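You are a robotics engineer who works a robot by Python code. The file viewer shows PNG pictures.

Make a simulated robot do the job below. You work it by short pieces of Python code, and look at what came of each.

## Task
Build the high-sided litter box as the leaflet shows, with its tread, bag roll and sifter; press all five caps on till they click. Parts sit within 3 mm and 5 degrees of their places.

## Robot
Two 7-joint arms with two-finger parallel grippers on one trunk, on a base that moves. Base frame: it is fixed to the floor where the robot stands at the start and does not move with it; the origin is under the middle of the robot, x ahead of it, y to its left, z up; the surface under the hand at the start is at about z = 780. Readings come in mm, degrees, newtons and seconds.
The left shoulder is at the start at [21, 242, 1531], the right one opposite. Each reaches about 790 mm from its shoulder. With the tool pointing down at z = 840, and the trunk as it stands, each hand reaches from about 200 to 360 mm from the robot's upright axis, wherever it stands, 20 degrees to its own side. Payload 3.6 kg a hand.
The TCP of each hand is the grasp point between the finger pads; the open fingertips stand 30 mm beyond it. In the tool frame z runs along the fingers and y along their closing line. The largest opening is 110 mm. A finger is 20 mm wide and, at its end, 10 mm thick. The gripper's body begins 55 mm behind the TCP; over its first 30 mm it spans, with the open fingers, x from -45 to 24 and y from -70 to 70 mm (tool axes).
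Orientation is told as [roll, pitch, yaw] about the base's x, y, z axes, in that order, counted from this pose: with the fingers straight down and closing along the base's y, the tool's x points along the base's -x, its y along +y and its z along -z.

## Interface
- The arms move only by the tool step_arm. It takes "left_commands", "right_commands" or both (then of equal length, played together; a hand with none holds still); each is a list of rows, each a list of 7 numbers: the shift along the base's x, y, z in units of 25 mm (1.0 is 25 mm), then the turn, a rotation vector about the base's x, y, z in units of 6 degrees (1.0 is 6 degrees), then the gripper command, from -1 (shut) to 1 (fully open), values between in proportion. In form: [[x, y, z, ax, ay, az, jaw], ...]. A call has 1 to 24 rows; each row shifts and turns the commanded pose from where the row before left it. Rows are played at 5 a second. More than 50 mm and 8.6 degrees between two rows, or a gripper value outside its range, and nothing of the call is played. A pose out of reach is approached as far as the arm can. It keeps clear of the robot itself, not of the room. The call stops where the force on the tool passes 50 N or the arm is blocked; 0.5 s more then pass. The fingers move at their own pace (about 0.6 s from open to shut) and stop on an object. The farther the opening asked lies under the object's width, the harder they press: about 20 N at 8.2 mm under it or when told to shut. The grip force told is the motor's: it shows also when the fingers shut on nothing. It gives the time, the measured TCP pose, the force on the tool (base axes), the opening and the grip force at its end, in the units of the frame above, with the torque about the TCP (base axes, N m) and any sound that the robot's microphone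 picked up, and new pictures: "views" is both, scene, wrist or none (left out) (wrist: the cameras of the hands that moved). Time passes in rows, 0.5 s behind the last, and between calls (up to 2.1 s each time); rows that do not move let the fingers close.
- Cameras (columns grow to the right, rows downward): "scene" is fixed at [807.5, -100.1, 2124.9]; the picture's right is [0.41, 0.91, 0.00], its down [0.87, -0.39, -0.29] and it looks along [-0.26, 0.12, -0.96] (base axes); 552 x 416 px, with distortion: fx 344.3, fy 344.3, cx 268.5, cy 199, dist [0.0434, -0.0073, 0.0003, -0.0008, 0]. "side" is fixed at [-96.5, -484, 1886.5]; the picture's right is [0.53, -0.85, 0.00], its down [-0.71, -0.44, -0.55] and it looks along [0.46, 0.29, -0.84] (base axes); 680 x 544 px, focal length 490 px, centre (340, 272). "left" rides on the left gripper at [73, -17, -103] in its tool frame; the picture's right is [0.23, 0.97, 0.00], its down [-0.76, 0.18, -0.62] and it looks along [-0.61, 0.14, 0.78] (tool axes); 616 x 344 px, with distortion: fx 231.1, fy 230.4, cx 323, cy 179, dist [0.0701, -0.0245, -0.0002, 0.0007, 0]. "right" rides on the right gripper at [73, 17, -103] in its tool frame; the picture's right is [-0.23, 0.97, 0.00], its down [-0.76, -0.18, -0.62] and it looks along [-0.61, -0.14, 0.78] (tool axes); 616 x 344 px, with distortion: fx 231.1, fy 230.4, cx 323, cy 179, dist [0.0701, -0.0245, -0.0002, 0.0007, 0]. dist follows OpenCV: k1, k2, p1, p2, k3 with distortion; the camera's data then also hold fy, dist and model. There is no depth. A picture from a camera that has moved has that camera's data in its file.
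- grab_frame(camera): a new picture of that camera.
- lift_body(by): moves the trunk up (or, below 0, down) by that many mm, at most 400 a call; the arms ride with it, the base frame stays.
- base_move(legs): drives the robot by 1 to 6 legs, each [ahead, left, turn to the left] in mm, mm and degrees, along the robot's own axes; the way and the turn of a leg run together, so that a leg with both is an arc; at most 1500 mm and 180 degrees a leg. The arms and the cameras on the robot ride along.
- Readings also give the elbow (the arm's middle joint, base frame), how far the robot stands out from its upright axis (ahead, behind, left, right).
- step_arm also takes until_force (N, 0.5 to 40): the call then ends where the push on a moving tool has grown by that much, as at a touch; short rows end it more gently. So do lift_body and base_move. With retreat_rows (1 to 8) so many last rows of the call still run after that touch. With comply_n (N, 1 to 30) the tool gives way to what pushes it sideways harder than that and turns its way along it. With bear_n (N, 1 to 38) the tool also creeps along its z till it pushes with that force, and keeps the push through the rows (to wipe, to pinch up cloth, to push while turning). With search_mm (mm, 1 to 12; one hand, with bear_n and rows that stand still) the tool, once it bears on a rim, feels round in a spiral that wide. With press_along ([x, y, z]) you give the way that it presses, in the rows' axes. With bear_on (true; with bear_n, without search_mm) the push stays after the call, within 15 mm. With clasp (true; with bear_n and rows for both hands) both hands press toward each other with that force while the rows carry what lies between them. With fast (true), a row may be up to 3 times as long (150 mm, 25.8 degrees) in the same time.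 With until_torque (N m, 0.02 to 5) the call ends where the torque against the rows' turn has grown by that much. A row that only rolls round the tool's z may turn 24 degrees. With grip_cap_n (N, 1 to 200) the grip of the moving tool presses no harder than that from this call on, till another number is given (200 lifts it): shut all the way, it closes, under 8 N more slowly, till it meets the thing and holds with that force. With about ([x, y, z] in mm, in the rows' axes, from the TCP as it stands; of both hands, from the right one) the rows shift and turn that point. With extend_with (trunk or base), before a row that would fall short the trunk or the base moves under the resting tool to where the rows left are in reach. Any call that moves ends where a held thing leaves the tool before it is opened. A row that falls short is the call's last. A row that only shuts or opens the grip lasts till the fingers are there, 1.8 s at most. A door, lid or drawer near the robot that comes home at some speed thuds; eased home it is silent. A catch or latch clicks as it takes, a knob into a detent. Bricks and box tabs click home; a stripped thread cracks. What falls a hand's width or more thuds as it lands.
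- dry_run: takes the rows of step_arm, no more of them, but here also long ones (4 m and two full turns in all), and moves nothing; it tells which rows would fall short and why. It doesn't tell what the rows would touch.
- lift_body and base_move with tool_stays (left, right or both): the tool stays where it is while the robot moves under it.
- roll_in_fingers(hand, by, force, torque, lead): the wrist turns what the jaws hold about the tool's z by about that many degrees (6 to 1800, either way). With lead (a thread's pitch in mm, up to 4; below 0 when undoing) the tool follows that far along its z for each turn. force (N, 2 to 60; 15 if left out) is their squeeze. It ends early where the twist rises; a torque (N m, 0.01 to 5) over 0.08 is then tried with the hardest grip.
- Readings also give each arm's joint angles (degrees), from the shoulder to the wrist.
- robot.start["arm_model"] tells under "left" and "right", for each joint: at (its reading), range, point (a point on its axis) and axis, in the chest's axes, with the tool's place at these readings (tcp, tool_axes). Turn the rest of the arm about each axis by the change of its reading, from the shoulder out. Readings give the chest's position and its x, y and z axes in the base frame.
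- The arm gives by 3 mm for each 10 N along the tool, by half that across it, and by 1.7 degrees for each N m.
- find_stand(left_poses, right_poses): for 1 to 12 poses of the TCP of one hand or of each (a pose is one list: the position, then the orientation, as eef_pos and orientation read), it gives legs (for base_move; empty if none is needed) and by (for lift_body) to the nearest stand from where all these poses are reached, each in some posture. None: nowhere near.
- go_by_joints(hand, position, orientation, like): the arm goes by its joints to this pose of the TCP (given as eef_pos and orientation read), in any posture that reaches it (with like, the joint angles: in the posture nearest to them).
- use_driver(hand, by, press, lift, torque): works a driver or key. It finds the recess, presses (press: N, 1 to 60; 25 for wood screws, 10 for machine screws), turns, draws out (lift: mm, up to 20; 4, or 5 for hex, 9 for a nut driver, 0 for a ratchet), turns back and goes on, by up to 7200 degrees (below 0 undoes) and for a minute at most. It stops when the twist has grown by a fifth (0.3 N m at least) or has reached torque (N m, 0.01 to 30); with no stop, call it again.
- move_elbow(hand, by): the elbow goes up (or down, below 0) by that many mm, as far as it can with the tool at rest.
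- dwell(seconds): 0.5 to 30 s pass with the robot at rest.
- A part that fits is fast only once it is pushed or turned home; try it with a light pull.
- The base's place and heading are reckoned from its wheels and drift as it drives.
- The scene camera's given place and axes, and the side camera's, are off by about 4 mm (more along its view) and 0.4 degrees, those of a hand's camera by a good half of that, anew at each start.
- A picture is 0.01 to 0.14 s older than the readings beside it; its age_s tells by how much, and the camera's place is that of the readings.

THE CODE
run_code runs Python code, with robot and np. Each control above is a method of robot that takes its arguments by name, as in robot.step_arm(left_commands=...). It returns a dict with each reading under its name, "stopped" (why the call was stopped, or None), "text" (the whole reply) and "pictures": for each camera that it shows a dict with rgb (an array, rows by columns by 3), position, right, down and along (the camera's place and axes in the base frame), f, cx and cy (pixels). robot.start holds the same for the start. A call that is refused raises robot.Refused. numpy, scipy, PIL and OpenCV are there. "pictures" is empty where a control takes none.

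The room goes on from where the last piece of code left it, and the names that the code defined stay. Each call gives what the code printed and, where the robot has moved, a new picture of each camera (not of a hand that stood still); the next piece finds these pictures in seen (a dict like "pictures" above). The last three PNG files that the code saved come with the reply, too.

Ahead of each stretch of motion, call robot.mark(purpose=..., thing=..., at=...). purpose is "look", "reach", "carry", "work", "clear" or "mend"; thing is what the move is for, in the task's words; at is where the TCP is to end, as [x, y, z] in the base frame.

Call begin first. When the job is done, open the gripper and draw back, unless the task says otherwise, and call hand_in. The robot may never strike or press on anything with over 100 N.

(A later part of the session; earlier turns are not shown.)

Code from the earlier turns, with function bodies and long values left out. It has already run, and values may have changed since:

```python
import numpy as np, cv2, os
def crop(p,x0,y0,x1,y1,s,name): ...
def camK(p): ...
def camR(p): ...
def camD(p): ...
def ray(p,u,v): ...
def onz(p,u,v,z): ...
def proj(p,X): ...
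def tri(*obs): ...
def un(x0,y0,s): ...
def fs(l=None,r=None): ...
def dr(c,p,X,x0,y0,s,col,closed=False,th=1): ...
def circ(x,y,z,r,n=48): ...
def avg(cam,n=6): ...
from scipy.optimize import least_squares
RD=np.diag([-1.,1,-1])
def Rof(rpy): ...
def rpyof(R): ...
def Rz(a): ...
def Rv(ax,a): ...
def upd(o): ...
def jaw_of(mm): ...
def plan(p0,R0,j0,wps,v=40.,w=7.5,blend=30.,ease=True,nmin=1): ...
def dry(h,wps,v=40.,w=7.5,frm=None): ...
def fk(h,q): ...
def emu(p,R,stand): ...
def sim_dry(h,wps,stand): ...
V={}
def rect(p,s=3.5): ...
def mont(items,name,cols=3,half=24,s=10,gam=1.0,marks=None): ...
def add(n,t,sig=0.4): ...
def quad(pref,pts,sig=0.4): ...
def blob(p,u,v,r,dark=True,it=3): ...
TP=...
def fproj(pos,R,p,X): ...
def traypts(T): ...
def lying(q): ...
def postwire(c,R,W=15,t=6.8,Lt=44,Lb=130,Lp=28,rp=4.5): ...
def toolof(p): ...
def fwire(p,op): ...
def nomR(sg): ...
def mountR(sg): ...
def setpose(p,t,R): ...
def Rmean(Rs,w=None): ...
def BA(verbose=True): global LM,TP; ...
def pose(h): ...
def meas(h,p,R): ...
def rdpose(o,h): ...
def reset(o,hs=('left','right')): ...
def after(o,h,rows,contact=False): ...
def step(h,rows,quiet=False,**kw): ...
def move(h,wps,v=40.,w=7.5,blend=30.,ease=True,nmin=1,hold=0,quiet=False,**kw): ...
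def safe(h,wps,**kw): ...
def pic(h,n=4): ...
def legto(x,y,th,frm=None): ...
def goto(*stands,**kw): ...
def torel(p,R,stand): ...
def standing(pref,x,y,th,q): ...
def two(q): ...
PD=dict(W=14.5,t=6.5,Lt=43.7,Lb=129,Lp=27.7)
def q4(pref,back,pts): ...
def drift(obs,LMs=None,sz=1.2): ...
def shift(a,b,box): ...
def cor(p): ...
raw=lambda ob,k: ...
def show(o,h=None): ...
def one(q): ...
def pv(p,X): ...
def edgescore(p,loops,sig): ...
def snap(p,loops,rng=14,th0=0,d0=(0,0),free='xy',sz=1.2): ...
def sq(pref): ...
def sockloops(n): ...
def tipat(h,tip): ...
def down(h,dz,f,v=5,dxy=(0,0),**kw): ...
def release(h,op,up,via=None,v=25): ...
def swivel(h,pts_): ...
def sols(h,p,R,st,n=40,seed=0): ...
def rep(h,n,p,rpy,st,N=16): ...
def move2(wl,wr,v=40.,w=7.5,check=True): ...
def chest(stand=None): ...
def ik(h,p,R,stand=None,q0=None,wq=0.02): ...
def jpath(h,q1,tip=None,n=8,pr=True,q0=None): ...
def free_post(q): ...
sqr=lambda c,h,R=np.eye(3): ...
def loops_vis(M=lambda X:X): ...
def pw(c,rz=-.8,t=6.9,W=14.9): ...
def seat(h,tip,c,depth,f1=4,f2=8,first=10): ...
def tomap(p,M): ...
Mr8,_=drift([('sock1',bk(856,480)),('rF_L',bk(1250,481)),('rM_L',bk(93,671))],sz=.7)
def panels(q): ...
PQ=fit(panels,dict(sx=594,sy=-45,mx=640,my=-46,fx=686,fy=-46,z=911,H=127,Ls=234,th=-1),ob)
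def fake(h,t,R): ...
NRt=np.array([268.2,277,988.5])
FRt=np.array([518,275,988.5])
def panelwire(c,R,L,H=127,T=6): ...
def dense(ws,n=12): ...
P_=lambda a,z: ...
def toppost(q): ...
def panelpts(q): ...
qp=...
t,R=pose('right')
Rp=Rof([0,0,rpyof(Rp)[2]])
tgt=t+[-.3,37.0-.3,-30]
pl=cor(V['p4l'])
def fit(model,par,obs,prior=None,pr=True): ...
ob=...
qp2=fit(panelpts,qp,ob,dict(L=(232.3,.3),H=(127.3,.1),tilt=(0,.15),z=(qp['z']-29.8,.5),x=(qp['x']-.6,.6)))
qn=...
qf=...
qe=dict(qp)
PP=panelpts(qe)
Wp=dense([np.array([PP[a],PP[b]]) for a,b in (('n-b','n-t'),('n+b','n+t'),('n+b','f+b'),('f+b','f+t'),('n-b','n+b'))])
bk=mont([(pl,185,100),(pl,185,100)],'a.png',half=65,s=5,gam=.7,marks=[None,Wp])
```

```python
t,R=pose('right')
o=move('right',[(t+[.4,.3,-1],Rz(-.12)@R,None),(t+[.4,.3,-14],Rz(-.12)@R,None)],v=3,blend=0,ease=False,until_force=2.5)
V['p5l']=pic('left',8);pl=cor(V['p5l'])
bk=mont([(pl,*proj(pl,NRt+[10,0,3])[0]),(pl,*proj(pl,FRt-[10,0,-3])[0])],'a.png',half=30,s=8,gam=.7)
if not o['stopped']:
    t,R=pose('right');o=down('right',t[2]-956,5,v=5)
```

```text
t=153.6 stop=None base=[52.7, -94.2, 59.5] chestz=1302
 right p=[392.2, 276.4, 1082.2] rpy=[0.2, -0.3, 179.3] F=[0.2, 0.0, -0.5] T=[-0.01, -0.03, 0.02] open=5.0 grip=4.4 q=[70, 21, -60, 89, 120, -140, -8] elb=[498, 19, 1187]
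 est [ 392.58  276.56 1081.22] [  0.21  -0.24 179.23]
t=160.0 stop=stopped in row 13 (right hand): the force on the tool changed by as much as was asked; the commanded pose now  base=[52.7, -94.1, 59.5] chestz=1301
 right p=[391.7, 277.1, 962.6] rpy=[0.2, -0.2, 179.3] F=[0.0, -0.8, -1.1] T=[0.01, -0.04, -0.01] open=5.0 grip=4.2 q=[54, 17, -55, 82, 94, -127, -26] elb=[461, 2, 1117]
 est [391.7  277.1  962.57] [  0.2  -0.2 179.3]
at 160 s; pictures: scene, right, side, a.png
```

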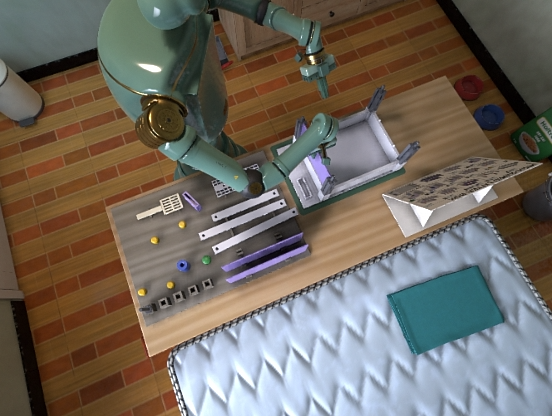

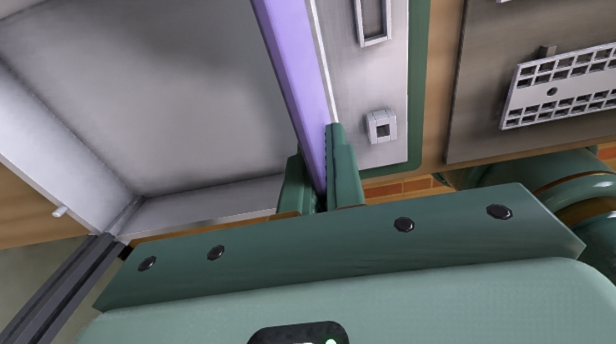

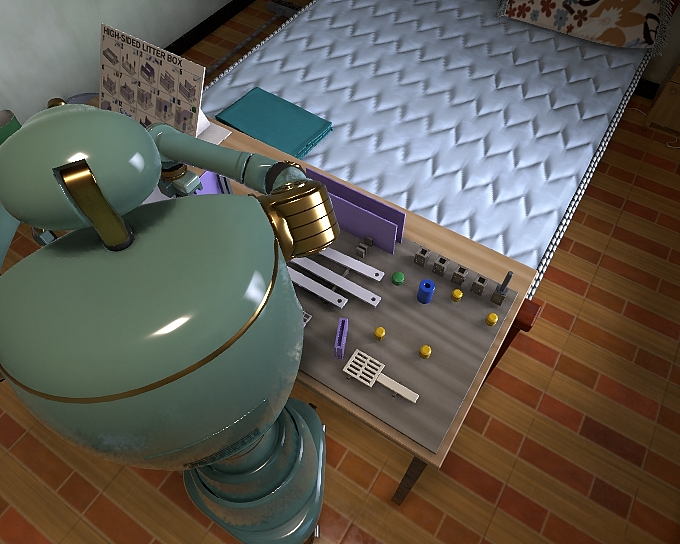

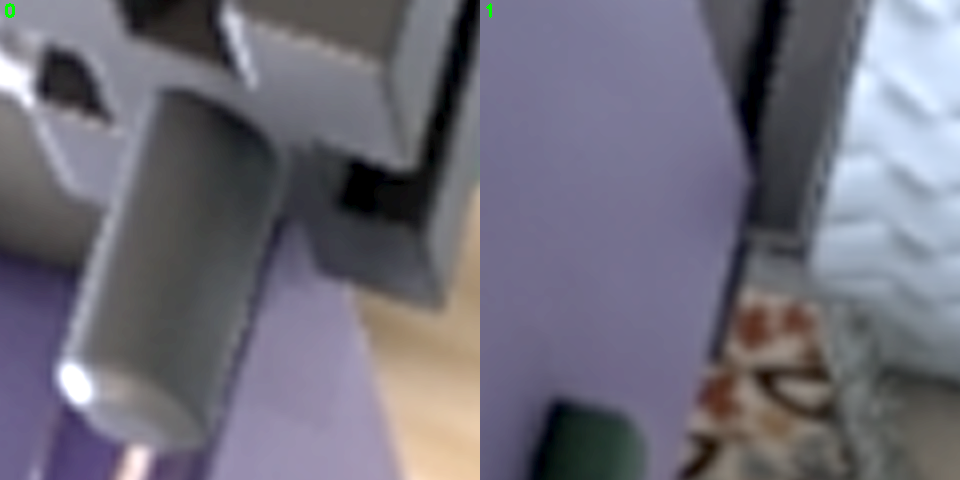

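```python
robot.mark(purpose='clear',thing='short panel',at=[392,276,1060])
release('right',24,95)
V['p6l']=pic('left',6);V['p6']=pic('right')
crop(V['p6l'],120,0,420,200,3,'a.png')
Q2=(50,25,60);st=(*Q2,1301)
def sd_(h,wps,st): return dry(h,[(*emu(p,Rof(r),st),None) for p,r in wps])
for xp,xt in ((638,521),(683,271)):
  for yaw in (89,):
    sd_('right',[([xp-20,20,1040],[0,0,yaw]),([xp,-40,890],[0,0,yaw]),([xp,-40,1060],[0,0,yaw]),([xt+40,300,1130],[0,0,yaw]),([xt,440,1125],[0,0,yaw]),([xt,440,962],[0,0,yaw])],st)
sd_('left',[([115,440,1100],[0,-40,0])],st)
```

```text
23 every row is in reach
22 every row is in reach
5 every row is in reach
at 163 s; pictures: scene, right, side, a.png
```

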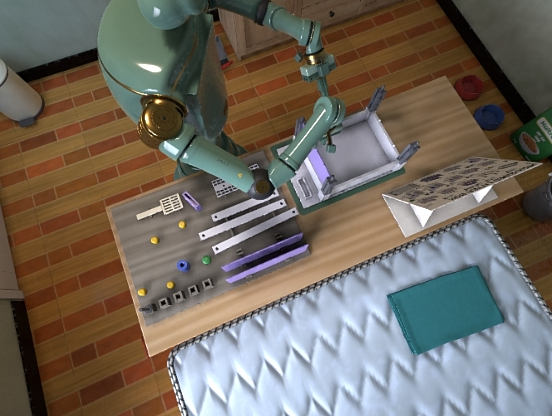

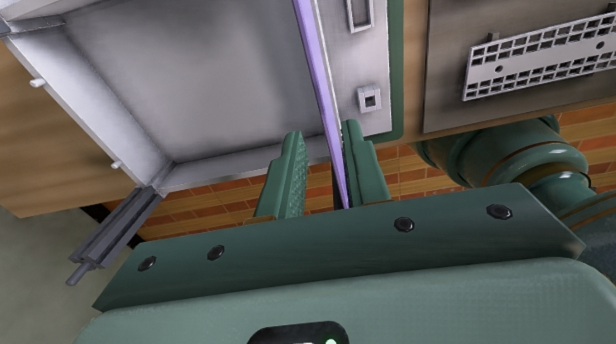

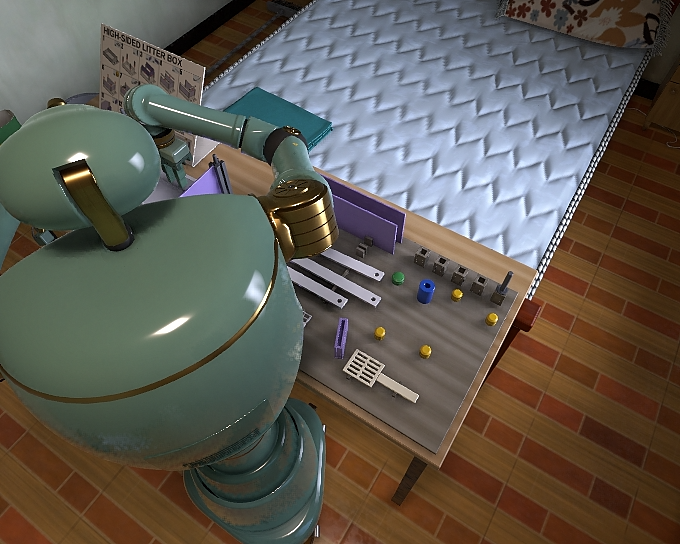

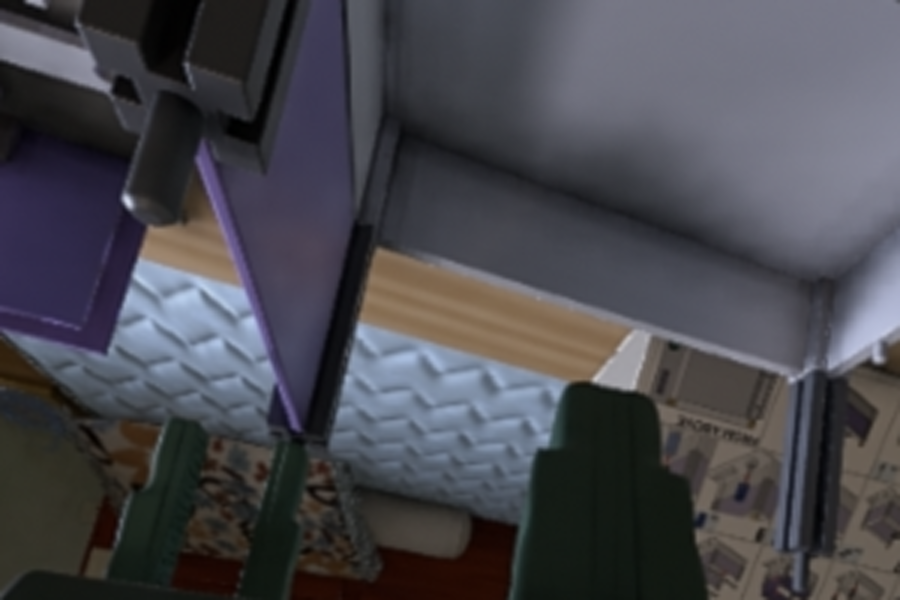

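```python
robot.mark(purpose='reach',thing='long panel',at=[638,-40,890])
goto(Q2,tool_stays='both')
V['q0']=pic('right')
print(pose('left')[0],pose('right')[0])
gm=np.array([637.7,-40,890.]);Rg=Rof([0,0,89.4])
move2([([115,440,1100],Rof([0,-40,0]),None)],[([520,120,1062],Rof([0,0,125]),None),(gm+[-6,10,120],Rg,None),(gm+[0,0,78],Rg,jaw_of(26))])
V['q1']=pic('right');V['q1l']=pic('left',8)
```

```text
t=165.9 stop=None base=[50.9, 27.2, 59.9] chestz=1301
 left p=[224.9, 369.4, 1069.3] rpy=[-0.1, -39.8, 8.2] F=[0.6, -0.4, -0.3] T=[0.0, -0.02, -0.02] open=0.1 grip=15.8 q=[37, 24, -49, 130, 70, -106, 51] elb=[-141, 390, 1066]
 right p=[392.3, 273.2, 1058.0] rpy=[0.3, -0.1, 180.0] F=[0.0, 0.1, -0.5] T=[0.01, -0.02, -0.02] open=23.9 grip=0.1 q=[61, 40, -61, 119, 122, -136, 0] elb=[544, 42, 1178]
[ 224.9   369.41 1069.3 ] [ 392.21  273.91 1057.81]
t=169.4 stop=None base=[50.9, 27.0, 59.9] chestz=1301
 left p=[113.4, 441.3, 1098.3] rpy=[-0.1, -40.1, 0.1] F=[0.4, 0.1, 0.4] T=[-0.01, -0.02, 0.02] open=0.1 grip=15.5 q=[33, 48, -30, 133, 95, -93, 26] elb=[-268, 406, 1120]
 right p=[639.2, -41.1, 968.2] rpy=[-0.3, 0.3, 89.6] F=[0.1, -0.1, -0.1] T=[0.01, -0.04, 0.02] open=25.2 grip=0.1 q=[34, 105, -71, 111, 103, -56, -5] elb=[537, -232, 1349]
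at 169 s; pictures: scene, right, left, side
```

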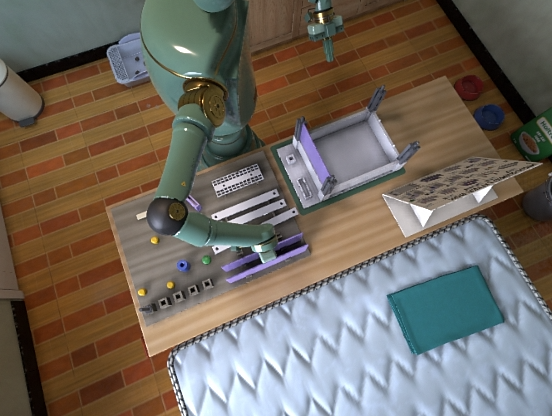

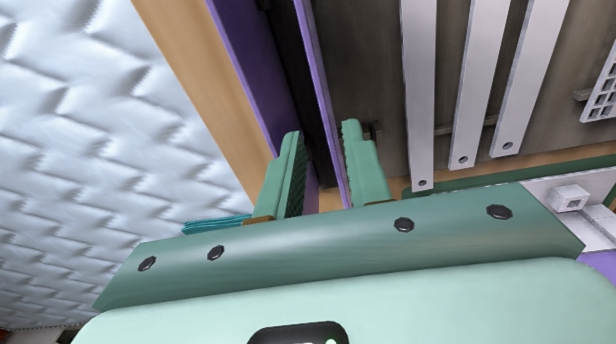

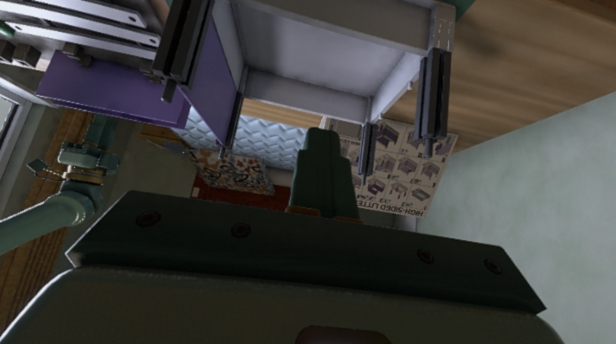

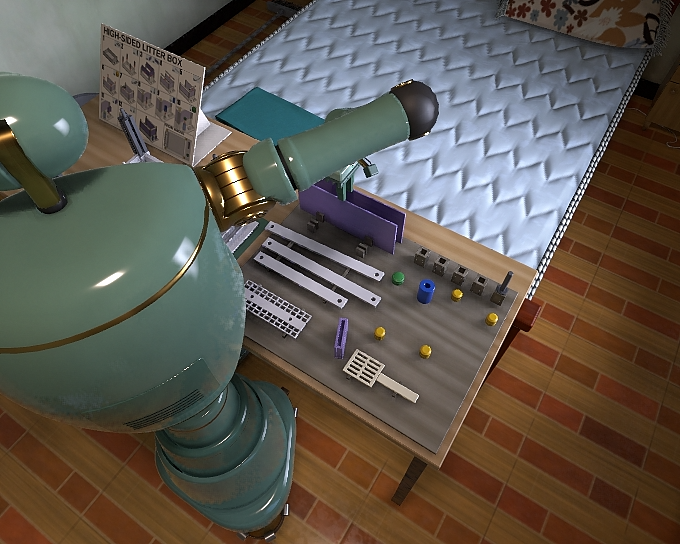

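```python
def holeobs(p,names,M,r=4):
    out=[];pc=cor(p)
    for n in names:
        u,v=proj(pc,M(LM[n]))[0];d=np.linalg.norm(M(LM[n])-pc['position']);b=blob(p,u,v,max(2,6*231/d*.9))
        if b is not None: out.append((n,(p,*b)))
    return out
oq1=holeobs(V['q1'],['rS_L','rM_L','rF_L'],Mr8);Mq1,_=drift(oq1,sz=.7)
oq0=holeobs(V['q0'],['trL','trR'],Mr8)
Ms,xs=snap(V['q0'],sockloops('SP'),rng=8,d0=(-2,2))
Mq0,_=drift(oq0+[('SPc',(V['q0'],*proj(cor(V['q0']),Ms(LM['SPc']))[0]))],sz=.7)
print(Mq0([640,-43,914]),Mq1([640,-43,914]))
c0=Mq1([PQ['mx'],PQ['my'],914.5]);p=cor(V['q1']);pl=cor(V['q1l'])
W_=dense(panelwire(c0+Rz(89.4)@[43,0,0],Rz(89.4),226,127,5));W2=dense(panelwire(c0,Rz(89.4),312.3,127,5))
bk=mont([(p,312,50),(p,335,160),(pl,*proj(pl,c0+[-1.6,-156,0])[0]),(pl,*proj(pl,c0+[1.6,156,0])[0])],'a.png',cols=4,half=24,s=7,gam=.8,marks=[W_,W_,W2,W2])
```

```text
{'dx': '-2.26±0.47', 'dy': '1.21±0.68', 'th': '0.33±0.52', 'dz': '0.11±0.66'} res [0.0, 0.1, 0.2]
snap [-3.57  1.1   0.    0.  ] score 0.64
{'dx': '-3.08±0.47', 'dy': '0.84±0.60', 'th': '0.12±0.16', 'dz': '0.64±0.90'} res [0.2, 0.6, 0.2]
[637.13 -41.5  914.64] [638.62 -40.89 914.11]
at 169 s; pictures: a.png
```

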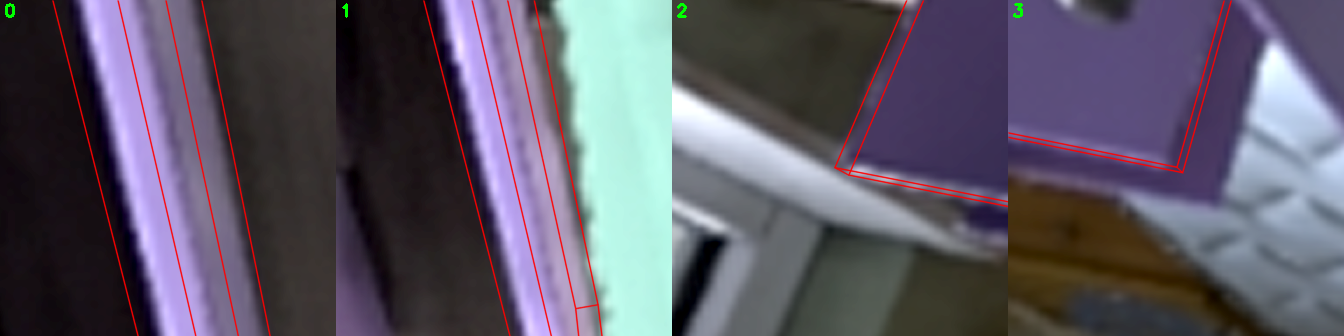

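```python
def grip(h,pre=None):
    rows=([[0]*6+[jaw_of(pre)]] if pre else [])+[[0]*6+[-1]]*3
    return step(h,rows)
g=np.array([637.3,c0[1],890.])
move('right',[(g+[0,0,50],Rg,None),(g,Rg,None)],v=22,quiet=True)
o=grip('right',12)
assert 2<o['right_opening']<8
V['q2']=pic('right');GP=pose('right');cin=GP[1].T@(np.array([GP[0][0],c0[1],914.7])-GP[0]);print(cin)
robot.mark(purpose='carry',thing='long panel',at=[520,437,962])
o=move('right',[(g+[0,0,35],Rg,None)],v=12,quiet=True)
cF=Mq0((LM['FRc']+LM['FLc'])/2);print(cF)
safe('right',[(g+[0,0,170],Rg,None),([590,170,1140],Rg,None),([cF[0]+38,cF[1]-110,1130],Rof([0,0,89.2]),None)],blend=50)
V['q3']=pic('right');V['q3l']=pic('left',8)
```

```text
t=172.4 stop=None base=[51.0, 27.1, 59.9] chestz=1301
 right p=[638.0, -39.7, 890.6] rpy=[-0.1, -0.3, 89.4] F=[1.24, 0.02, 0.8] T=[-0.02, -0.17, 0.1] open=5.1 grip=20.2 q=[30, 94, -76, 102, 94, -47, -5] elb=[551, -208, 1297]
 est [637.2  -40.21 889.9 ] [ 0.3 -0.4 89.1]
[  0.37   0.07 -24.64]
[519.83 437.47 859.98]
t=177.3 stop=None base=[50.9, 27.0, 59.9] chestz=1302
 right p=[556.0, 327.1, 1129.1] rpy=[-0.2, 0.1, 89.2] F=[-0.2, 0.2, -1.4] T=[0.0, -0.03, -0.02] open=5.1 grip=20.1 q=[74, 42, -55, 87, 128, -142, 63] elb=[561, 53, 1232]
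 est [ 556.87  327.28 1129.53] [-0.15  0.08 89.2 ]
at 177 s; pictures: scene, right, side
```

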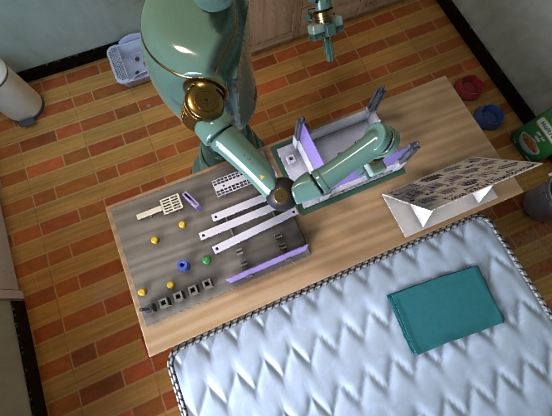

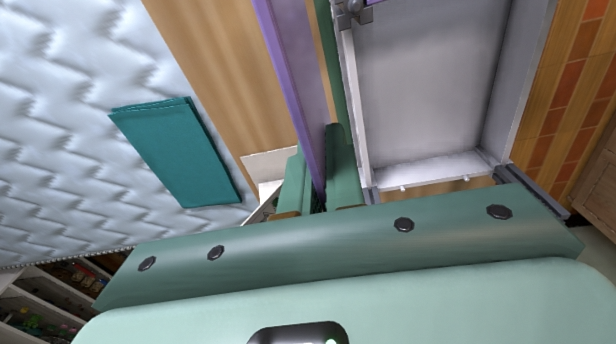

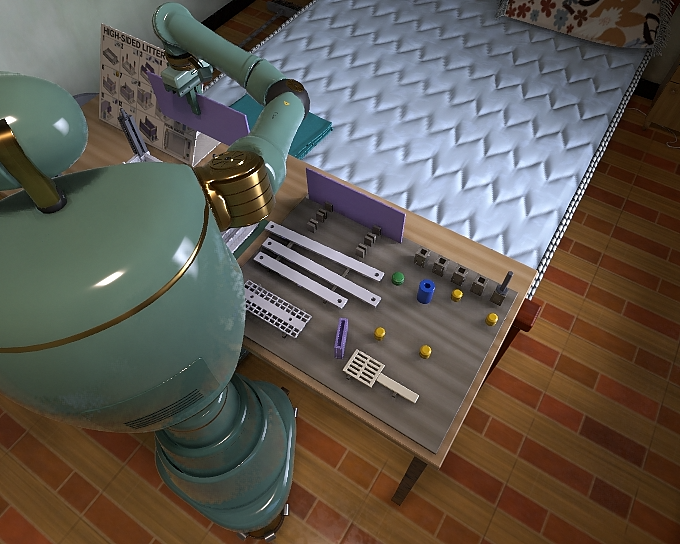

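```python
def TW(x,y,z): return Rz(TP['th'])@[x,y,0]+[TP['x'],TP['y'],z]
WT=6.;ZW=859.3
def wall(n,side,a0,a1,z=None):
    o=WT*side;z=z or ZW
    return {'F':lambda:np.array([TW(125+o,a0,z),TW(125+o,a1,z)]),'N':lambda:np.array([TW(-125-o,a0,z),TW(-125-o,a1,z)]),'L':lambda:np.array([TW(a0,165+o,z),TW(a1,165+o,z)]),'R':lambda:np.array([TW(a0,-165-o,z),TW(a1,-165-o,z)])}[n]()
p=cor(V['q3'])
W_=dense([Mq0(wall('F',s,-140,149)) for s in(-1,1)]+[Mq0(wall('L',s,-109,109)) for s in(-1,1)]+[Mq0(wall('N',s,-100,149)) for s in(-1,1)])
bk=mont([(p,355,22),(p,358,100),(p,375,180),(p,497,165),(V['q3l'],*proj(cor(V['q3l']),Mq0(LM['FLc'])+[0,0,129])[0]),(V['q3l'],*proj(cor(V['q3l']),Mq0(LM['FRc'])+[0,0,129])[0])],'a.png',cols=3,half=26,s=8,gam=.8,marks=[W_]*4+[None]*2)
```

```text
Traceback (most recent call last):
  File "code85", line 8, in <module>
    W_=dense([Mq0(wall('F',s,-140,149)) for s in(-1,1)]+[Mq0(wall('L',s,-109,109)) for s in(-1,1)]+[Mq0(wall('N',s,-100,149)) for s in(-1,1)])
              ~~~^^^^^^^^^^^^^^^^^^^^^^
  File "code31", line 7, in <lambda>
    return lambda X:Rz(q['th'])@(np.array(X,float)-c)+c+[q['dx'],q['dy'],q['dz']],q
                    ~~~~~~~~~~~^^~~~~~~~~~~~~~~~~~~~~
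ValueError: matmul: Input operand 1 has a mismatch in its core dimension 0, with gufunc signature (n?,k),(k,m?)->(n?,m?) (size 2 is different from 3)
at 177 s; pictures: none, as the robot has not moved
```

```python
def vec(M):
    o=M([0,0,0]);A=np.array([M(e)-o for e in np.eye(3)]);return lambda X:np.array(X,float)@A+o
_drift=drift
def drift(*a,**k):
    M,q=_drift(*a,**k);return vec(M),q
Mq0=vec(Mq0);Mq1=vec(Mq1)
W_=dense([Mq0(wall('F',s,-140,149)) for s in(-1,1)]+[Mq0(wall('L',s,-109,109)) for s in(-1,1)]+[Mq0(wall('N',s,-100,149)) for s in(-1,1)])
bk=mont([(p,355,22),(p,358,100),(p,375,180),(p,497,165),(V['q3l'],*proj(cor(V['q3l']),Mq0(LM['FLc'])+[0,0,129])[0]),(V['q3l'],*proj(cor(V['q3l']),Mq0(LM['FRc'])+[0,0,129])[0])],'a.png',cols=3,half=26,s=8,gam=.8,marks=[W_]*4+[None]*2)
```

```text
at 177 s; pictures: a.png
```

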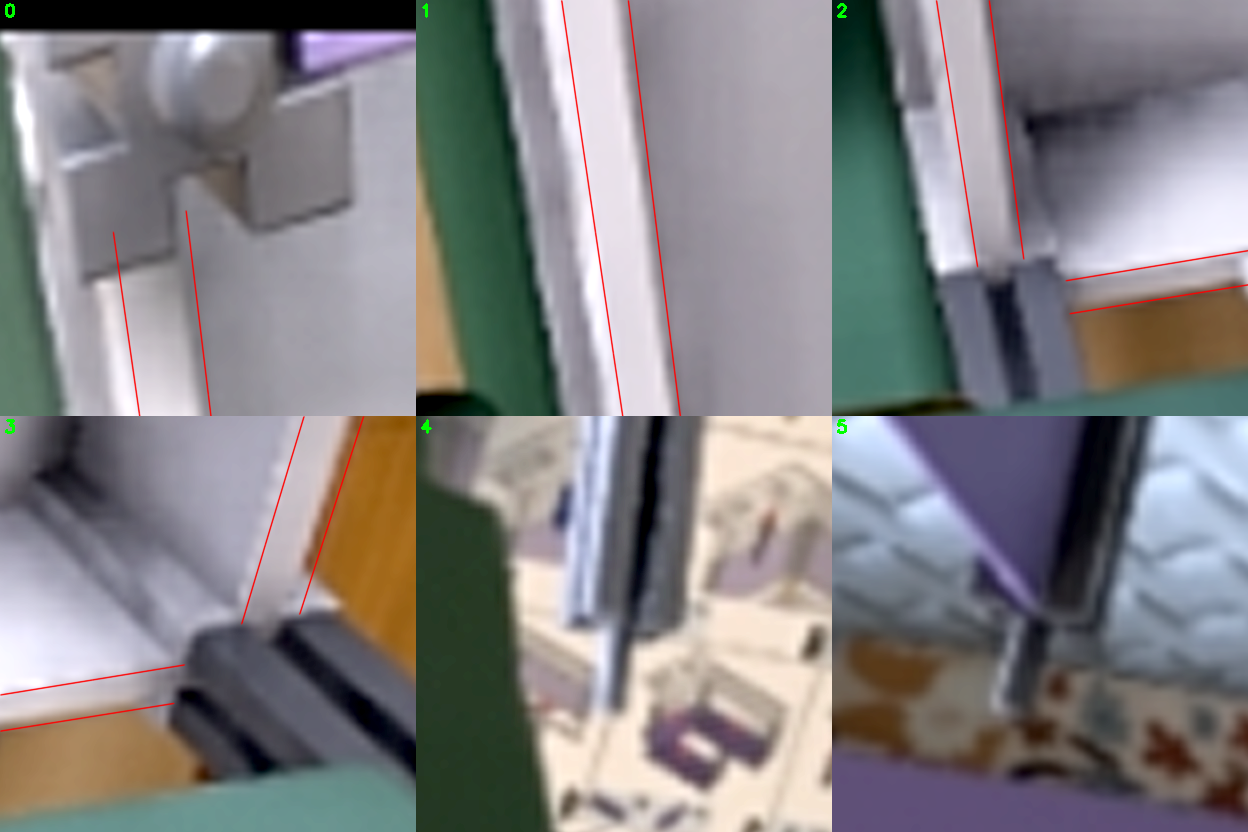

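```python
def traym(q):
    global WT
    WT=q.get('wt',WT);c=np.array([TP['x'],TP['y'],0]);M=lambda X:(np.array(X)-c)@Rz(q['th']).T+c+[q['dx'],q['dy'],q['dz']];o={}
    for n in 'FNLR':
        for s,k in((-1,'i'),(1,'o')): o[n+k+'a'],o[n+k+'b']=M(wall(n,s,-100,100))
    for n in('NR','NL','FL','FR'):
        for k,v in standing(n,*LM[n+'c'][:2],TP['th'],dict(PD,zt=ZW+129)).items(): o[k]=M(v)
    o['M']=M;return o
ln=lambda n,pts,b=None:[((n+'a',n+'b'),(b or bk)(*xy)) for xy in pts]
ob=ln('Fo',[(100,290),(118,410),(547,10),(610,400),(928,10)])+ln('Fi',[(187,260),(205,410),(626,10),(673,400),(985,10),(1015,240)])+ln('Lo',[(1075,308),(1240,283),(5,728),(160,701)])+ln('No',[(357,420),(307,565)])+ln('Ni',[(293,420),(243,600)])
ob+=[('FLb3',bk(940,277)),('FLb0',bk(1053,257))]
qt=fit(traym,dict(dx=-2,dy=1,th=.1,dz=0,wt=6.5),ob,dict(dz=(0,.8)));Mq3=traym(qt)['M'];WT=qt['wt']
print(Mq3(LM['FRc']),Mq3(LM['FLc']))
qf=fit(toppost,dict(x=519,y=273,th=-1,z=988.5),[('t2',bk(82,280)),('t1',bk(354,200))],dict(z=(988.5+qt['dz'],.5),th=(-.8,1.5)))
qq=fit(toppost,dict(x=524,y=603,th=-1,z=988.5),[('t1',bk(686,630)),('t0',bk(597,615)),('p',bk(610,712))],dict(z=(988.5,1),th=(-.8,1),x=(524,1.)))
print(proj(cor(V['q3l']),Mq3(LM['FLc'])+[0,0,156.5]),bk(610,712)[1:],proj(cor(V['q3l']),Mq3(LM['FRc'])+[0,0,156.5]),bk(1013,715)[1:])
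```

```text
{'dx': '-2.23±0.25', 'dy': '0.14±0.91', 'th': '0.29±0.13', 'dz': '0.19±0.68', 'wt': '6.78±0.25'} res [0.4, 0.4, 0.1, 0.2, 0.0, 0.3, 0.3, 0.3, 0.1, 0.2, 0.5, 0.5, 0.2, 0.0, 0.2, 0.0, 0.3, 0.2, 0.4, 0.4, 0.3]
[519.67 271.99 859.53] [523.29 601.97 859.53]
{'x': '518.26±0.34', 'y': '272.17±0.22', 'th': '-0.74±0.70', 'z': '988.65±0.50'} res [0.2, 0.2]
{'x': '524.14±0.99', 'y': '601.09±0.86', 'th': '-1.08±1.04', 'z': '988.73±0.70'} res [0.2, 0.7, 0.8]
[[363.58 185.13]] (362.8125, 184.5625) [[220.68 159.52]] (220.1875, 158.9375)
at 177 s; pictures: none, as the robot has not moved
```

```python
tgt=np.array([520.95,437.4,1096.]);Rp=Rof([0,0,89.2])
safe('right',[(tgt+[4,-10,32],Rp,None),(tgt+[0,0,20],Rp,None),(tgt,Rp,None)],v=26,blend=12)
V['q4']=pic('right');V['q4l']=pic('left',8);p=cor(V['q4']);pl=cor(V['q4l']);t,R=pose('right')
W_=dense([Mq3(wall('F',s,-140,149)) for s in(-1,1)]+[Mq3(wall('L',s,-109,109)) for s in(-1,1)]+[Mq3(wall('N',s,-100,149)) for s in(-1,1)])
W2=dense(panelwire(t+R@cin,R@RD,312.3,127.3,5))
bk=mont([(p,310,22),(p,328,105),(p,400,138),(p,510,60),(pl,*proj(pl,Mq3(LM['FLc'])+[0,-8,133])[0]),(pl,*proj(pl,Mq3(LM['FRc'])+[0,8,133])[0])],'a.png',cols=3,half=24,s=9,gam=.8,marks=[W_]*4+[W2]*2)
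```

```text
t=179.2 stop=None base=[51.0, 27.0, 59.9] chestz=1300
 right p=[521.7, 437.5, 1097.9] rpy=[-0.2, -0.1, 89.2] F=[0.0, -0.1, -1.6] T=[0.0, -0.01, -0.02] open=5.1 grip=20.2 q=[76, 18, -51, 58, 107, -135, 50] elb=[492, 157, 1222]
 est [ 521.23  437.44 1096.72] [-0.11 -0.05 89.2 ]
at 179 s; pictures: scene, right, side, a.png
```

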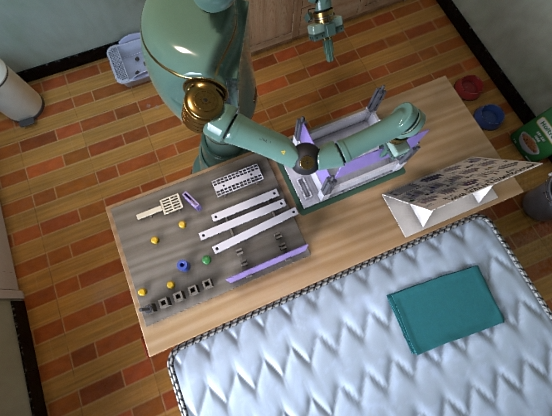

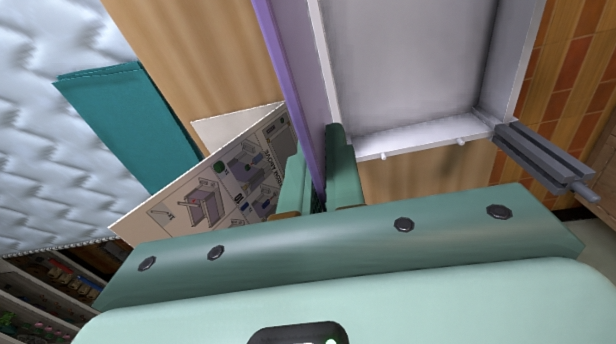

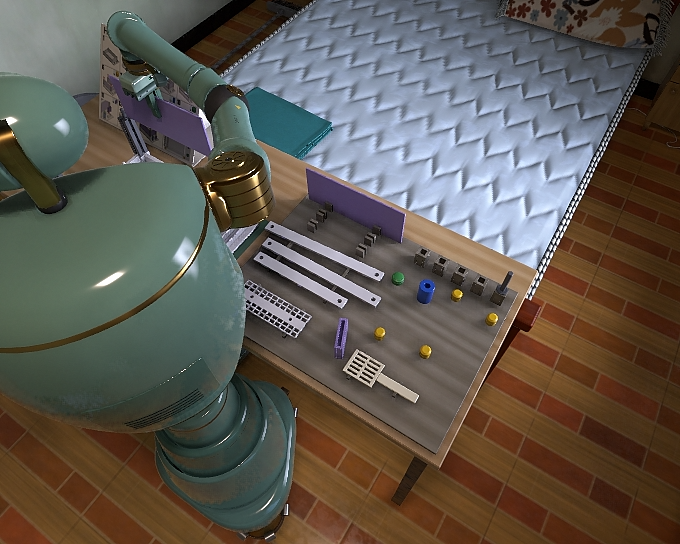

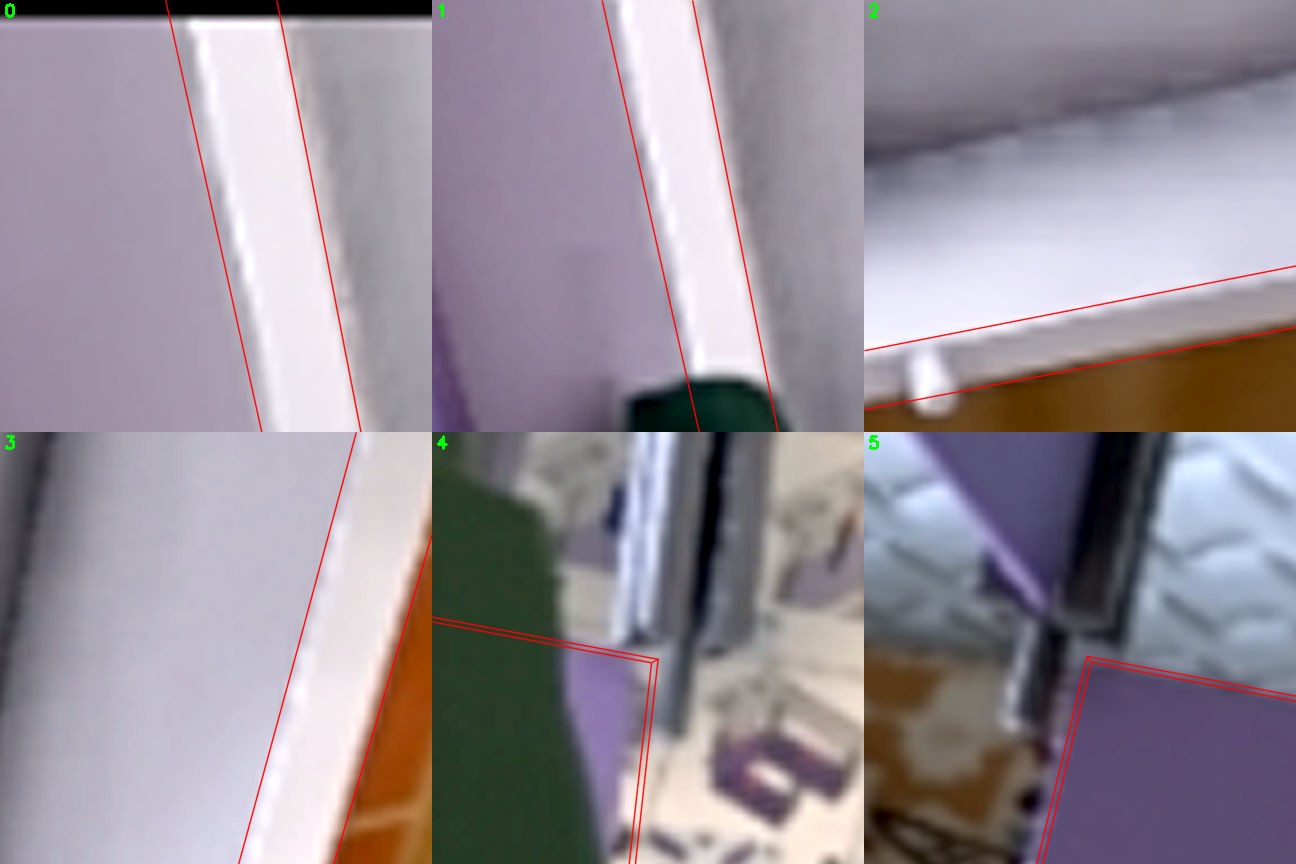

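```python
V['q4l']=pic('left',16);pl=cor(V['q4l'])
gl=dict(pl);g_=cv2.cvtColor(pl['rgb'],cv2.COLOR_RGB2GRAY);gl['rgb']=np.dstack([g_]*3)
it=[(gl,*proj(pl,Mq3(LM['FLc'])+[0,-8,150])[0]),(gl,*proj(pl,Mq3(LM['FRc'])+[0,8,150])[0])]
bk=mont(it,'a.png',half=20,s=16,gam=.8)
for k in ('FLc','FRc'): print(proj(pl,[Mq3(LM[k])+[0,0,135],Mq3(LM[k])+[0,0,155]]))
print([np.round(proj(pl,w[[0,-1]]),1).tolist() for w in W2[2:]],[(round(i[1]),round(i[2])) for i in it])
```

```text
[[364.51 176.57]
 [363.65 184.53]]
[[222.93 150.24]
 [220.84 158.87]]
[[[213.7, 208.2], [227.8, 151.1]], [[213.1, 208.0], [227.3, 150.4]], [[355.8, 228.9], [361.6, 175.8]], [[355.1, 228.8], [360.9, 176.1]]] [(361, 182), (225, 157)]
at 179 s; pictures: a.png
```

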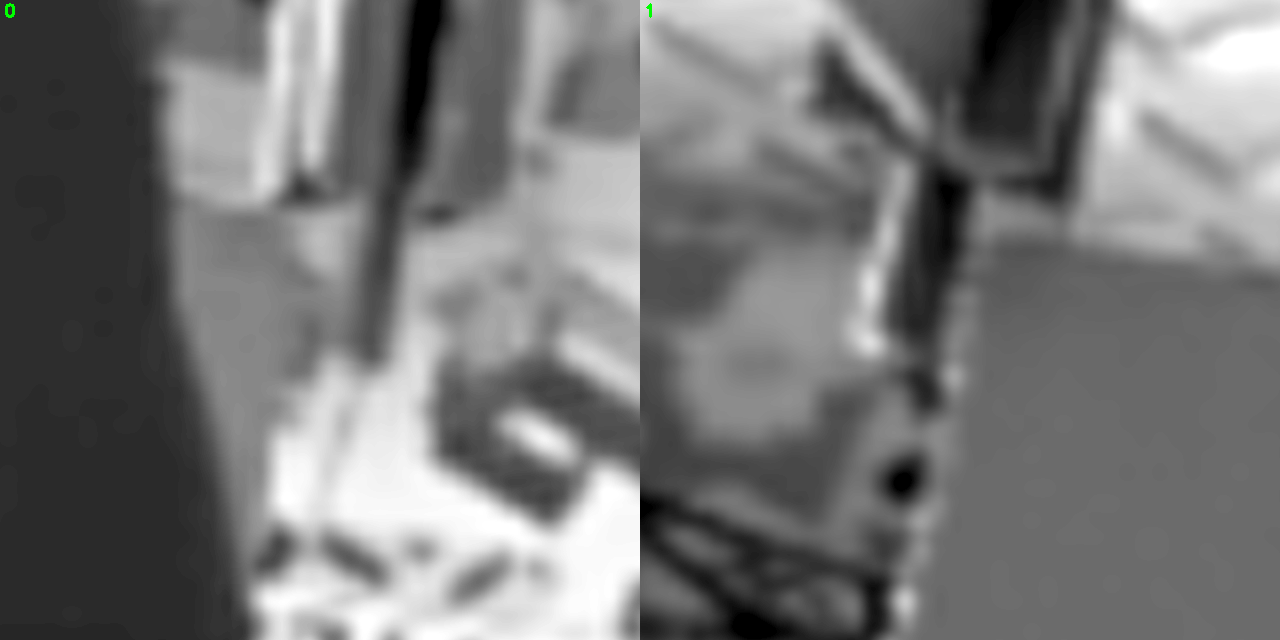

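```python
t,R=pose('right');d=np.array([-1.1,1.6,0])
o=move('right',[(t+d+[0,0,-2.5],R,None),(t+d+[0,0,-16],R,None)],v=3,blend=0,ease=False,until_force=3)
if not o['stopped']:
    t,R=pose('right');o=down('right',t[2]-957,6,v=5)
```

```text
t=180.9 stop=None base=[51.0, 27.0, 59.9] chestz=1300
 right p=[520.5, 438.5, 1080.5] rpy=[-0.2, -0.1, 89.1] F=[0.4, -0.3, -2.3] T=[0.02, -0.01, 0.06] open=5.1 grip=19.9 q=[74, 18, -51, 58, 104, -132, 48] elb=[488, 156, 1216]
 est [ 520.31  439.23 1080.73] [-0.14 -0.09 89.19]
t=187.1 stop=stopped in row 12 (right hand): the force on the tool changed by as much as was asked; the commanded pose now  base=[51.0, 27.0, 59.9] chestz=1300
 right p=[520.6, 438.0, 962.8] rpy=[-0.2, -0.2, 89.2] F=[0.8, -0.1, -0.8] T=[0.12, -0.03, -0.04] open=5.1 grip=19.7 q=[65, 14, -52, 48, 85, -110, 30] elb=[465, 155, 1168]
 est [520.6  438.01 962.78] [-0.2 -0.2 89.2]
at 187 s; pictures: scene, right, side
```

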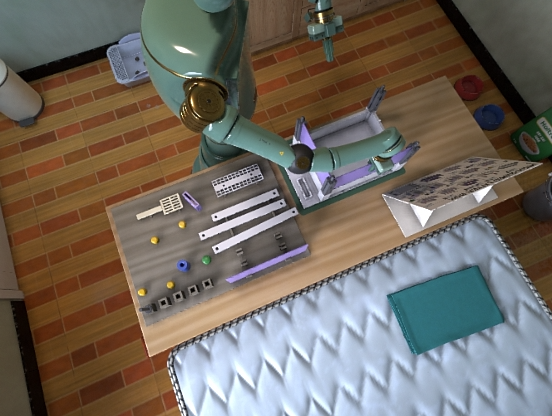

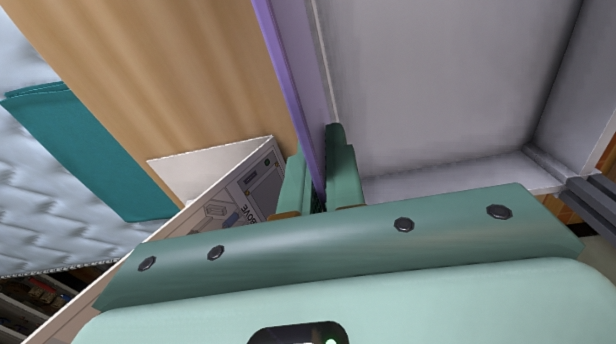

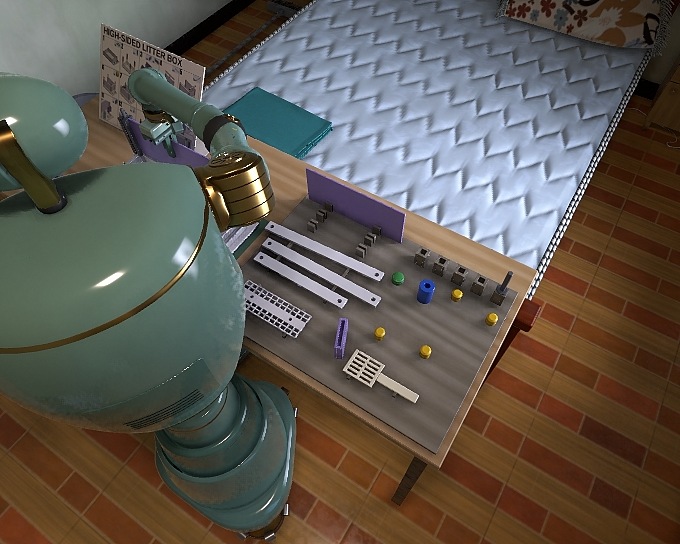

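```python
robot.mark(purpose='clear',thing='long panel',at=[520,438,1065])
release('right',25,0);t,R=pose('right')
c0=Mq0([PQ['fx'],PQ['fy'],914.5]);gm=np.array([c0[0]-.5,c0[1],890.]);print(gm)
robot.mark(purpose='reach',thing='long panel',at=[float(x) for x in gm])
safe('right',[(t+[0,0,105],R,None),([600,200,1068],Rg,None),(gm+[-6,20,125],Rg,None),(gm+[0,0,78],Rg,None)],blend=40)
V['s1']=pic('right');V['s1l']=pic('left',10)
p=cor(V['s1']);pl=cor(V['s1l'])
Ms1,_=drift(holeobs(V['s1'],['rS_L','rM_L','rF_L'],Mq0),sz=.7);print(Ms1([PQ['fx'],PQ['fy'],914.5]))
W_=dense(panelwire(c0+Rz(89.4)@[43,0,0],Rz(89.4),226,127,5));W2=dense(panelwire(c0,Rz(89.4),312.3,127,5))
bk=mont([(p,312,50),(p,335,160),(pl,*proj(pl,c0+[-1.6,-156,0])[0]),(pl,*proj(pl,c0+[1.6,156,0])[0])],'a.png',cols=4,half=18,s=9,gam=.8,marks=[W_,W_,W2,W2])
```

```text
[682.02 -42.21 890.  ]
t=192.0 stop=None base=[51.0, 27.0, 59.9] chestz=1302
 right p=[680.4, -42.2, 968.6] rpy=[0.1, 0.1, 89.3] F=[-0.7, 0.7, -0.6] T=[0.04, 0.06, -0.02] open=24.7 grip=0.0 q=[18, 104, -57, 101, 112, -55, -16] elb=[546, -213, 1353]
 est [680.97 -42.2  968.39] [ 0.08  0.08 89.32]
{'dx': '-2.45±0.56', 'dy': '1.84±0.67', 'th': '0.34±0.52', 'dz': '0.08±0.65'} res [0.1, 0.2, 0.2]
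[683.83 -40.77 914.58]
at 192 s; pictures: scene, right, side, a.png
```

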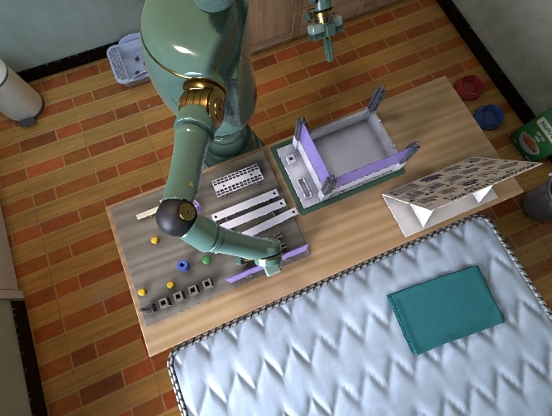

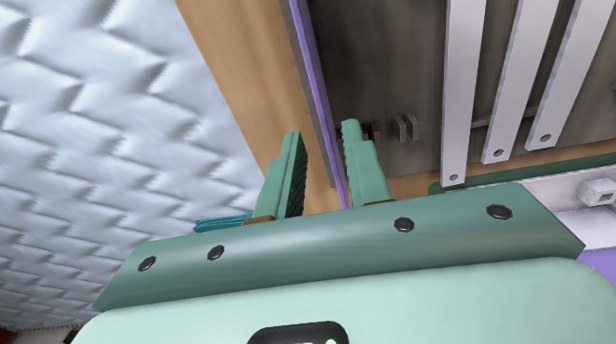

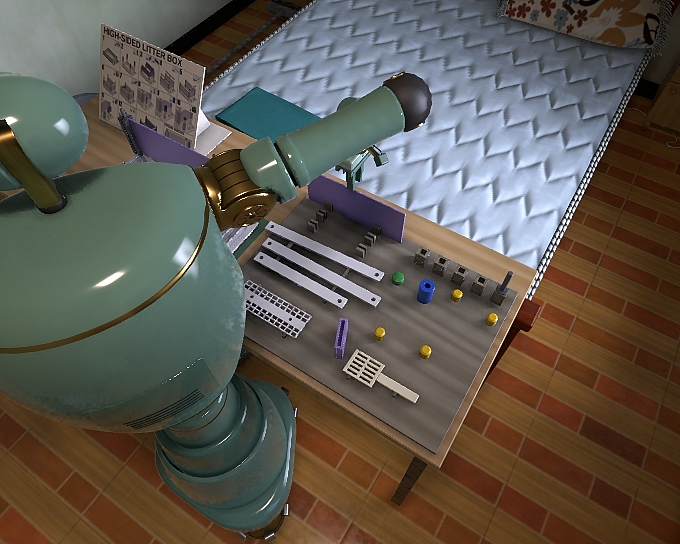

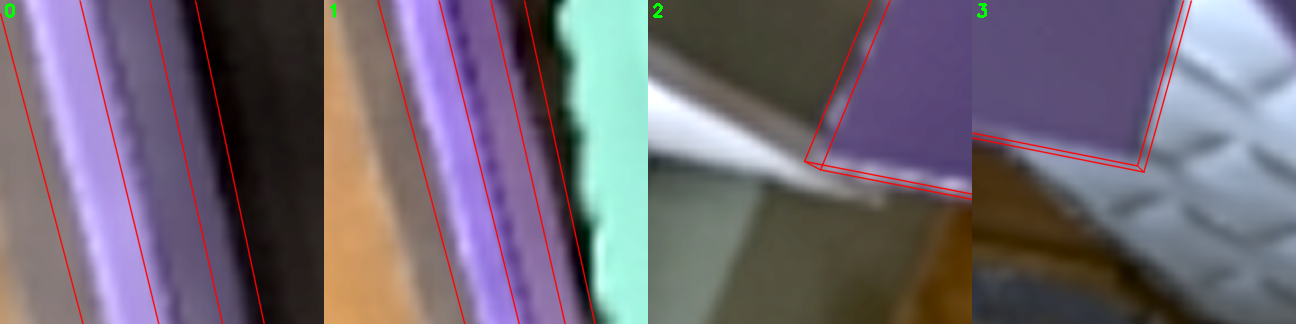

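```python
g=np.array([681.9,-42.2,890.])
move('right',[(g+[0,0,50],Rg,None),(g,Rg,None)],v=22,quiet=True)
o=grip('right',12)
assert 2<o['right_opening']<8
GP=pose('right');cin=GP[1].T@(np.array([GP[0][0],-42.2,914.7])-GP[0]);print(cin)
robot.mark(purpose='carry',thing='long panel',at=[270,441,962])
o=move('right',[(g+[0,0,35],Rg,None)],v=12,quiet=True)
cN=Mq3((LM['NRc']+LM['NLc'])/2);print(cN)
safe('right',[(g+[-20,0,190],Rg,None),([480,130,1145],Rg,None),([cN[0]+38,cN[1]-120,1132],Rof([0,0,89.2]),None)],blend=50)
V['s3']=pic('right');V['s3l']=pic('left',8);p=cor(V['s3']);pl=cor(V['s3l'])
W_=dense([Mq3(wall('N',s,-140,149)) for s in(-1,1)]+[Mq3(wall('L',s,-109,109)) for s in(-1,1)])
bk=mont([(p,*proj(p,Mq3(LM['NRc'])+[0,0,129])[0]),(p,358,100),(p,375,180),(p,210,190),(pl,*proj(pl,Mq3(LM['NLc'])+[0,0,138])[0]),(pl,*proj(pl,Mq3(LM['NRc'])+[0,0,138])[0])],'a.png',cols=3,half=26,s=8,gam=.8,marks=[W_]*4+[None]*2)
```

```text
t=195.0 stop=None base=[51.0, 27.1, 59.9] chestz=1302
 right p=[684.3, -42.4, 889.1] rpy=[-0.2, 0.1, 89.4] F=[1.23, 0.22, 0.14] T=[0.01, -0.18, 0.06] open=5.0 grip=20.0 q=[16, 92, -58, 92, 104, -51, -16] elb=[558, -203, 1288]
 est [682.17 -42.13 890.14] [-0.04  0.04 89.4 ]
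[  0.09  -0.02 -24.56]
[271.49 439.72 859.53]
t=201.8 stop=None base=[50.9, 27.0, 59.9] chestz=1302
 right p=[308.9, 318.6, 1133.4] rpy=[0.0, 0.1, 89.5] F=[0.2, -0.3, -1.0] T=[-0.01, 0.02, 0.03] open=5.0 grip=20.0 q=[85, 27, -76, 113, 133, -128, 101] elb=[524, 134, 1265]
 est [ 309.18  319.12 1132.75] [-0.    0.07 89.42]
at 202 s; pictures: scene, right, side, a.png
```

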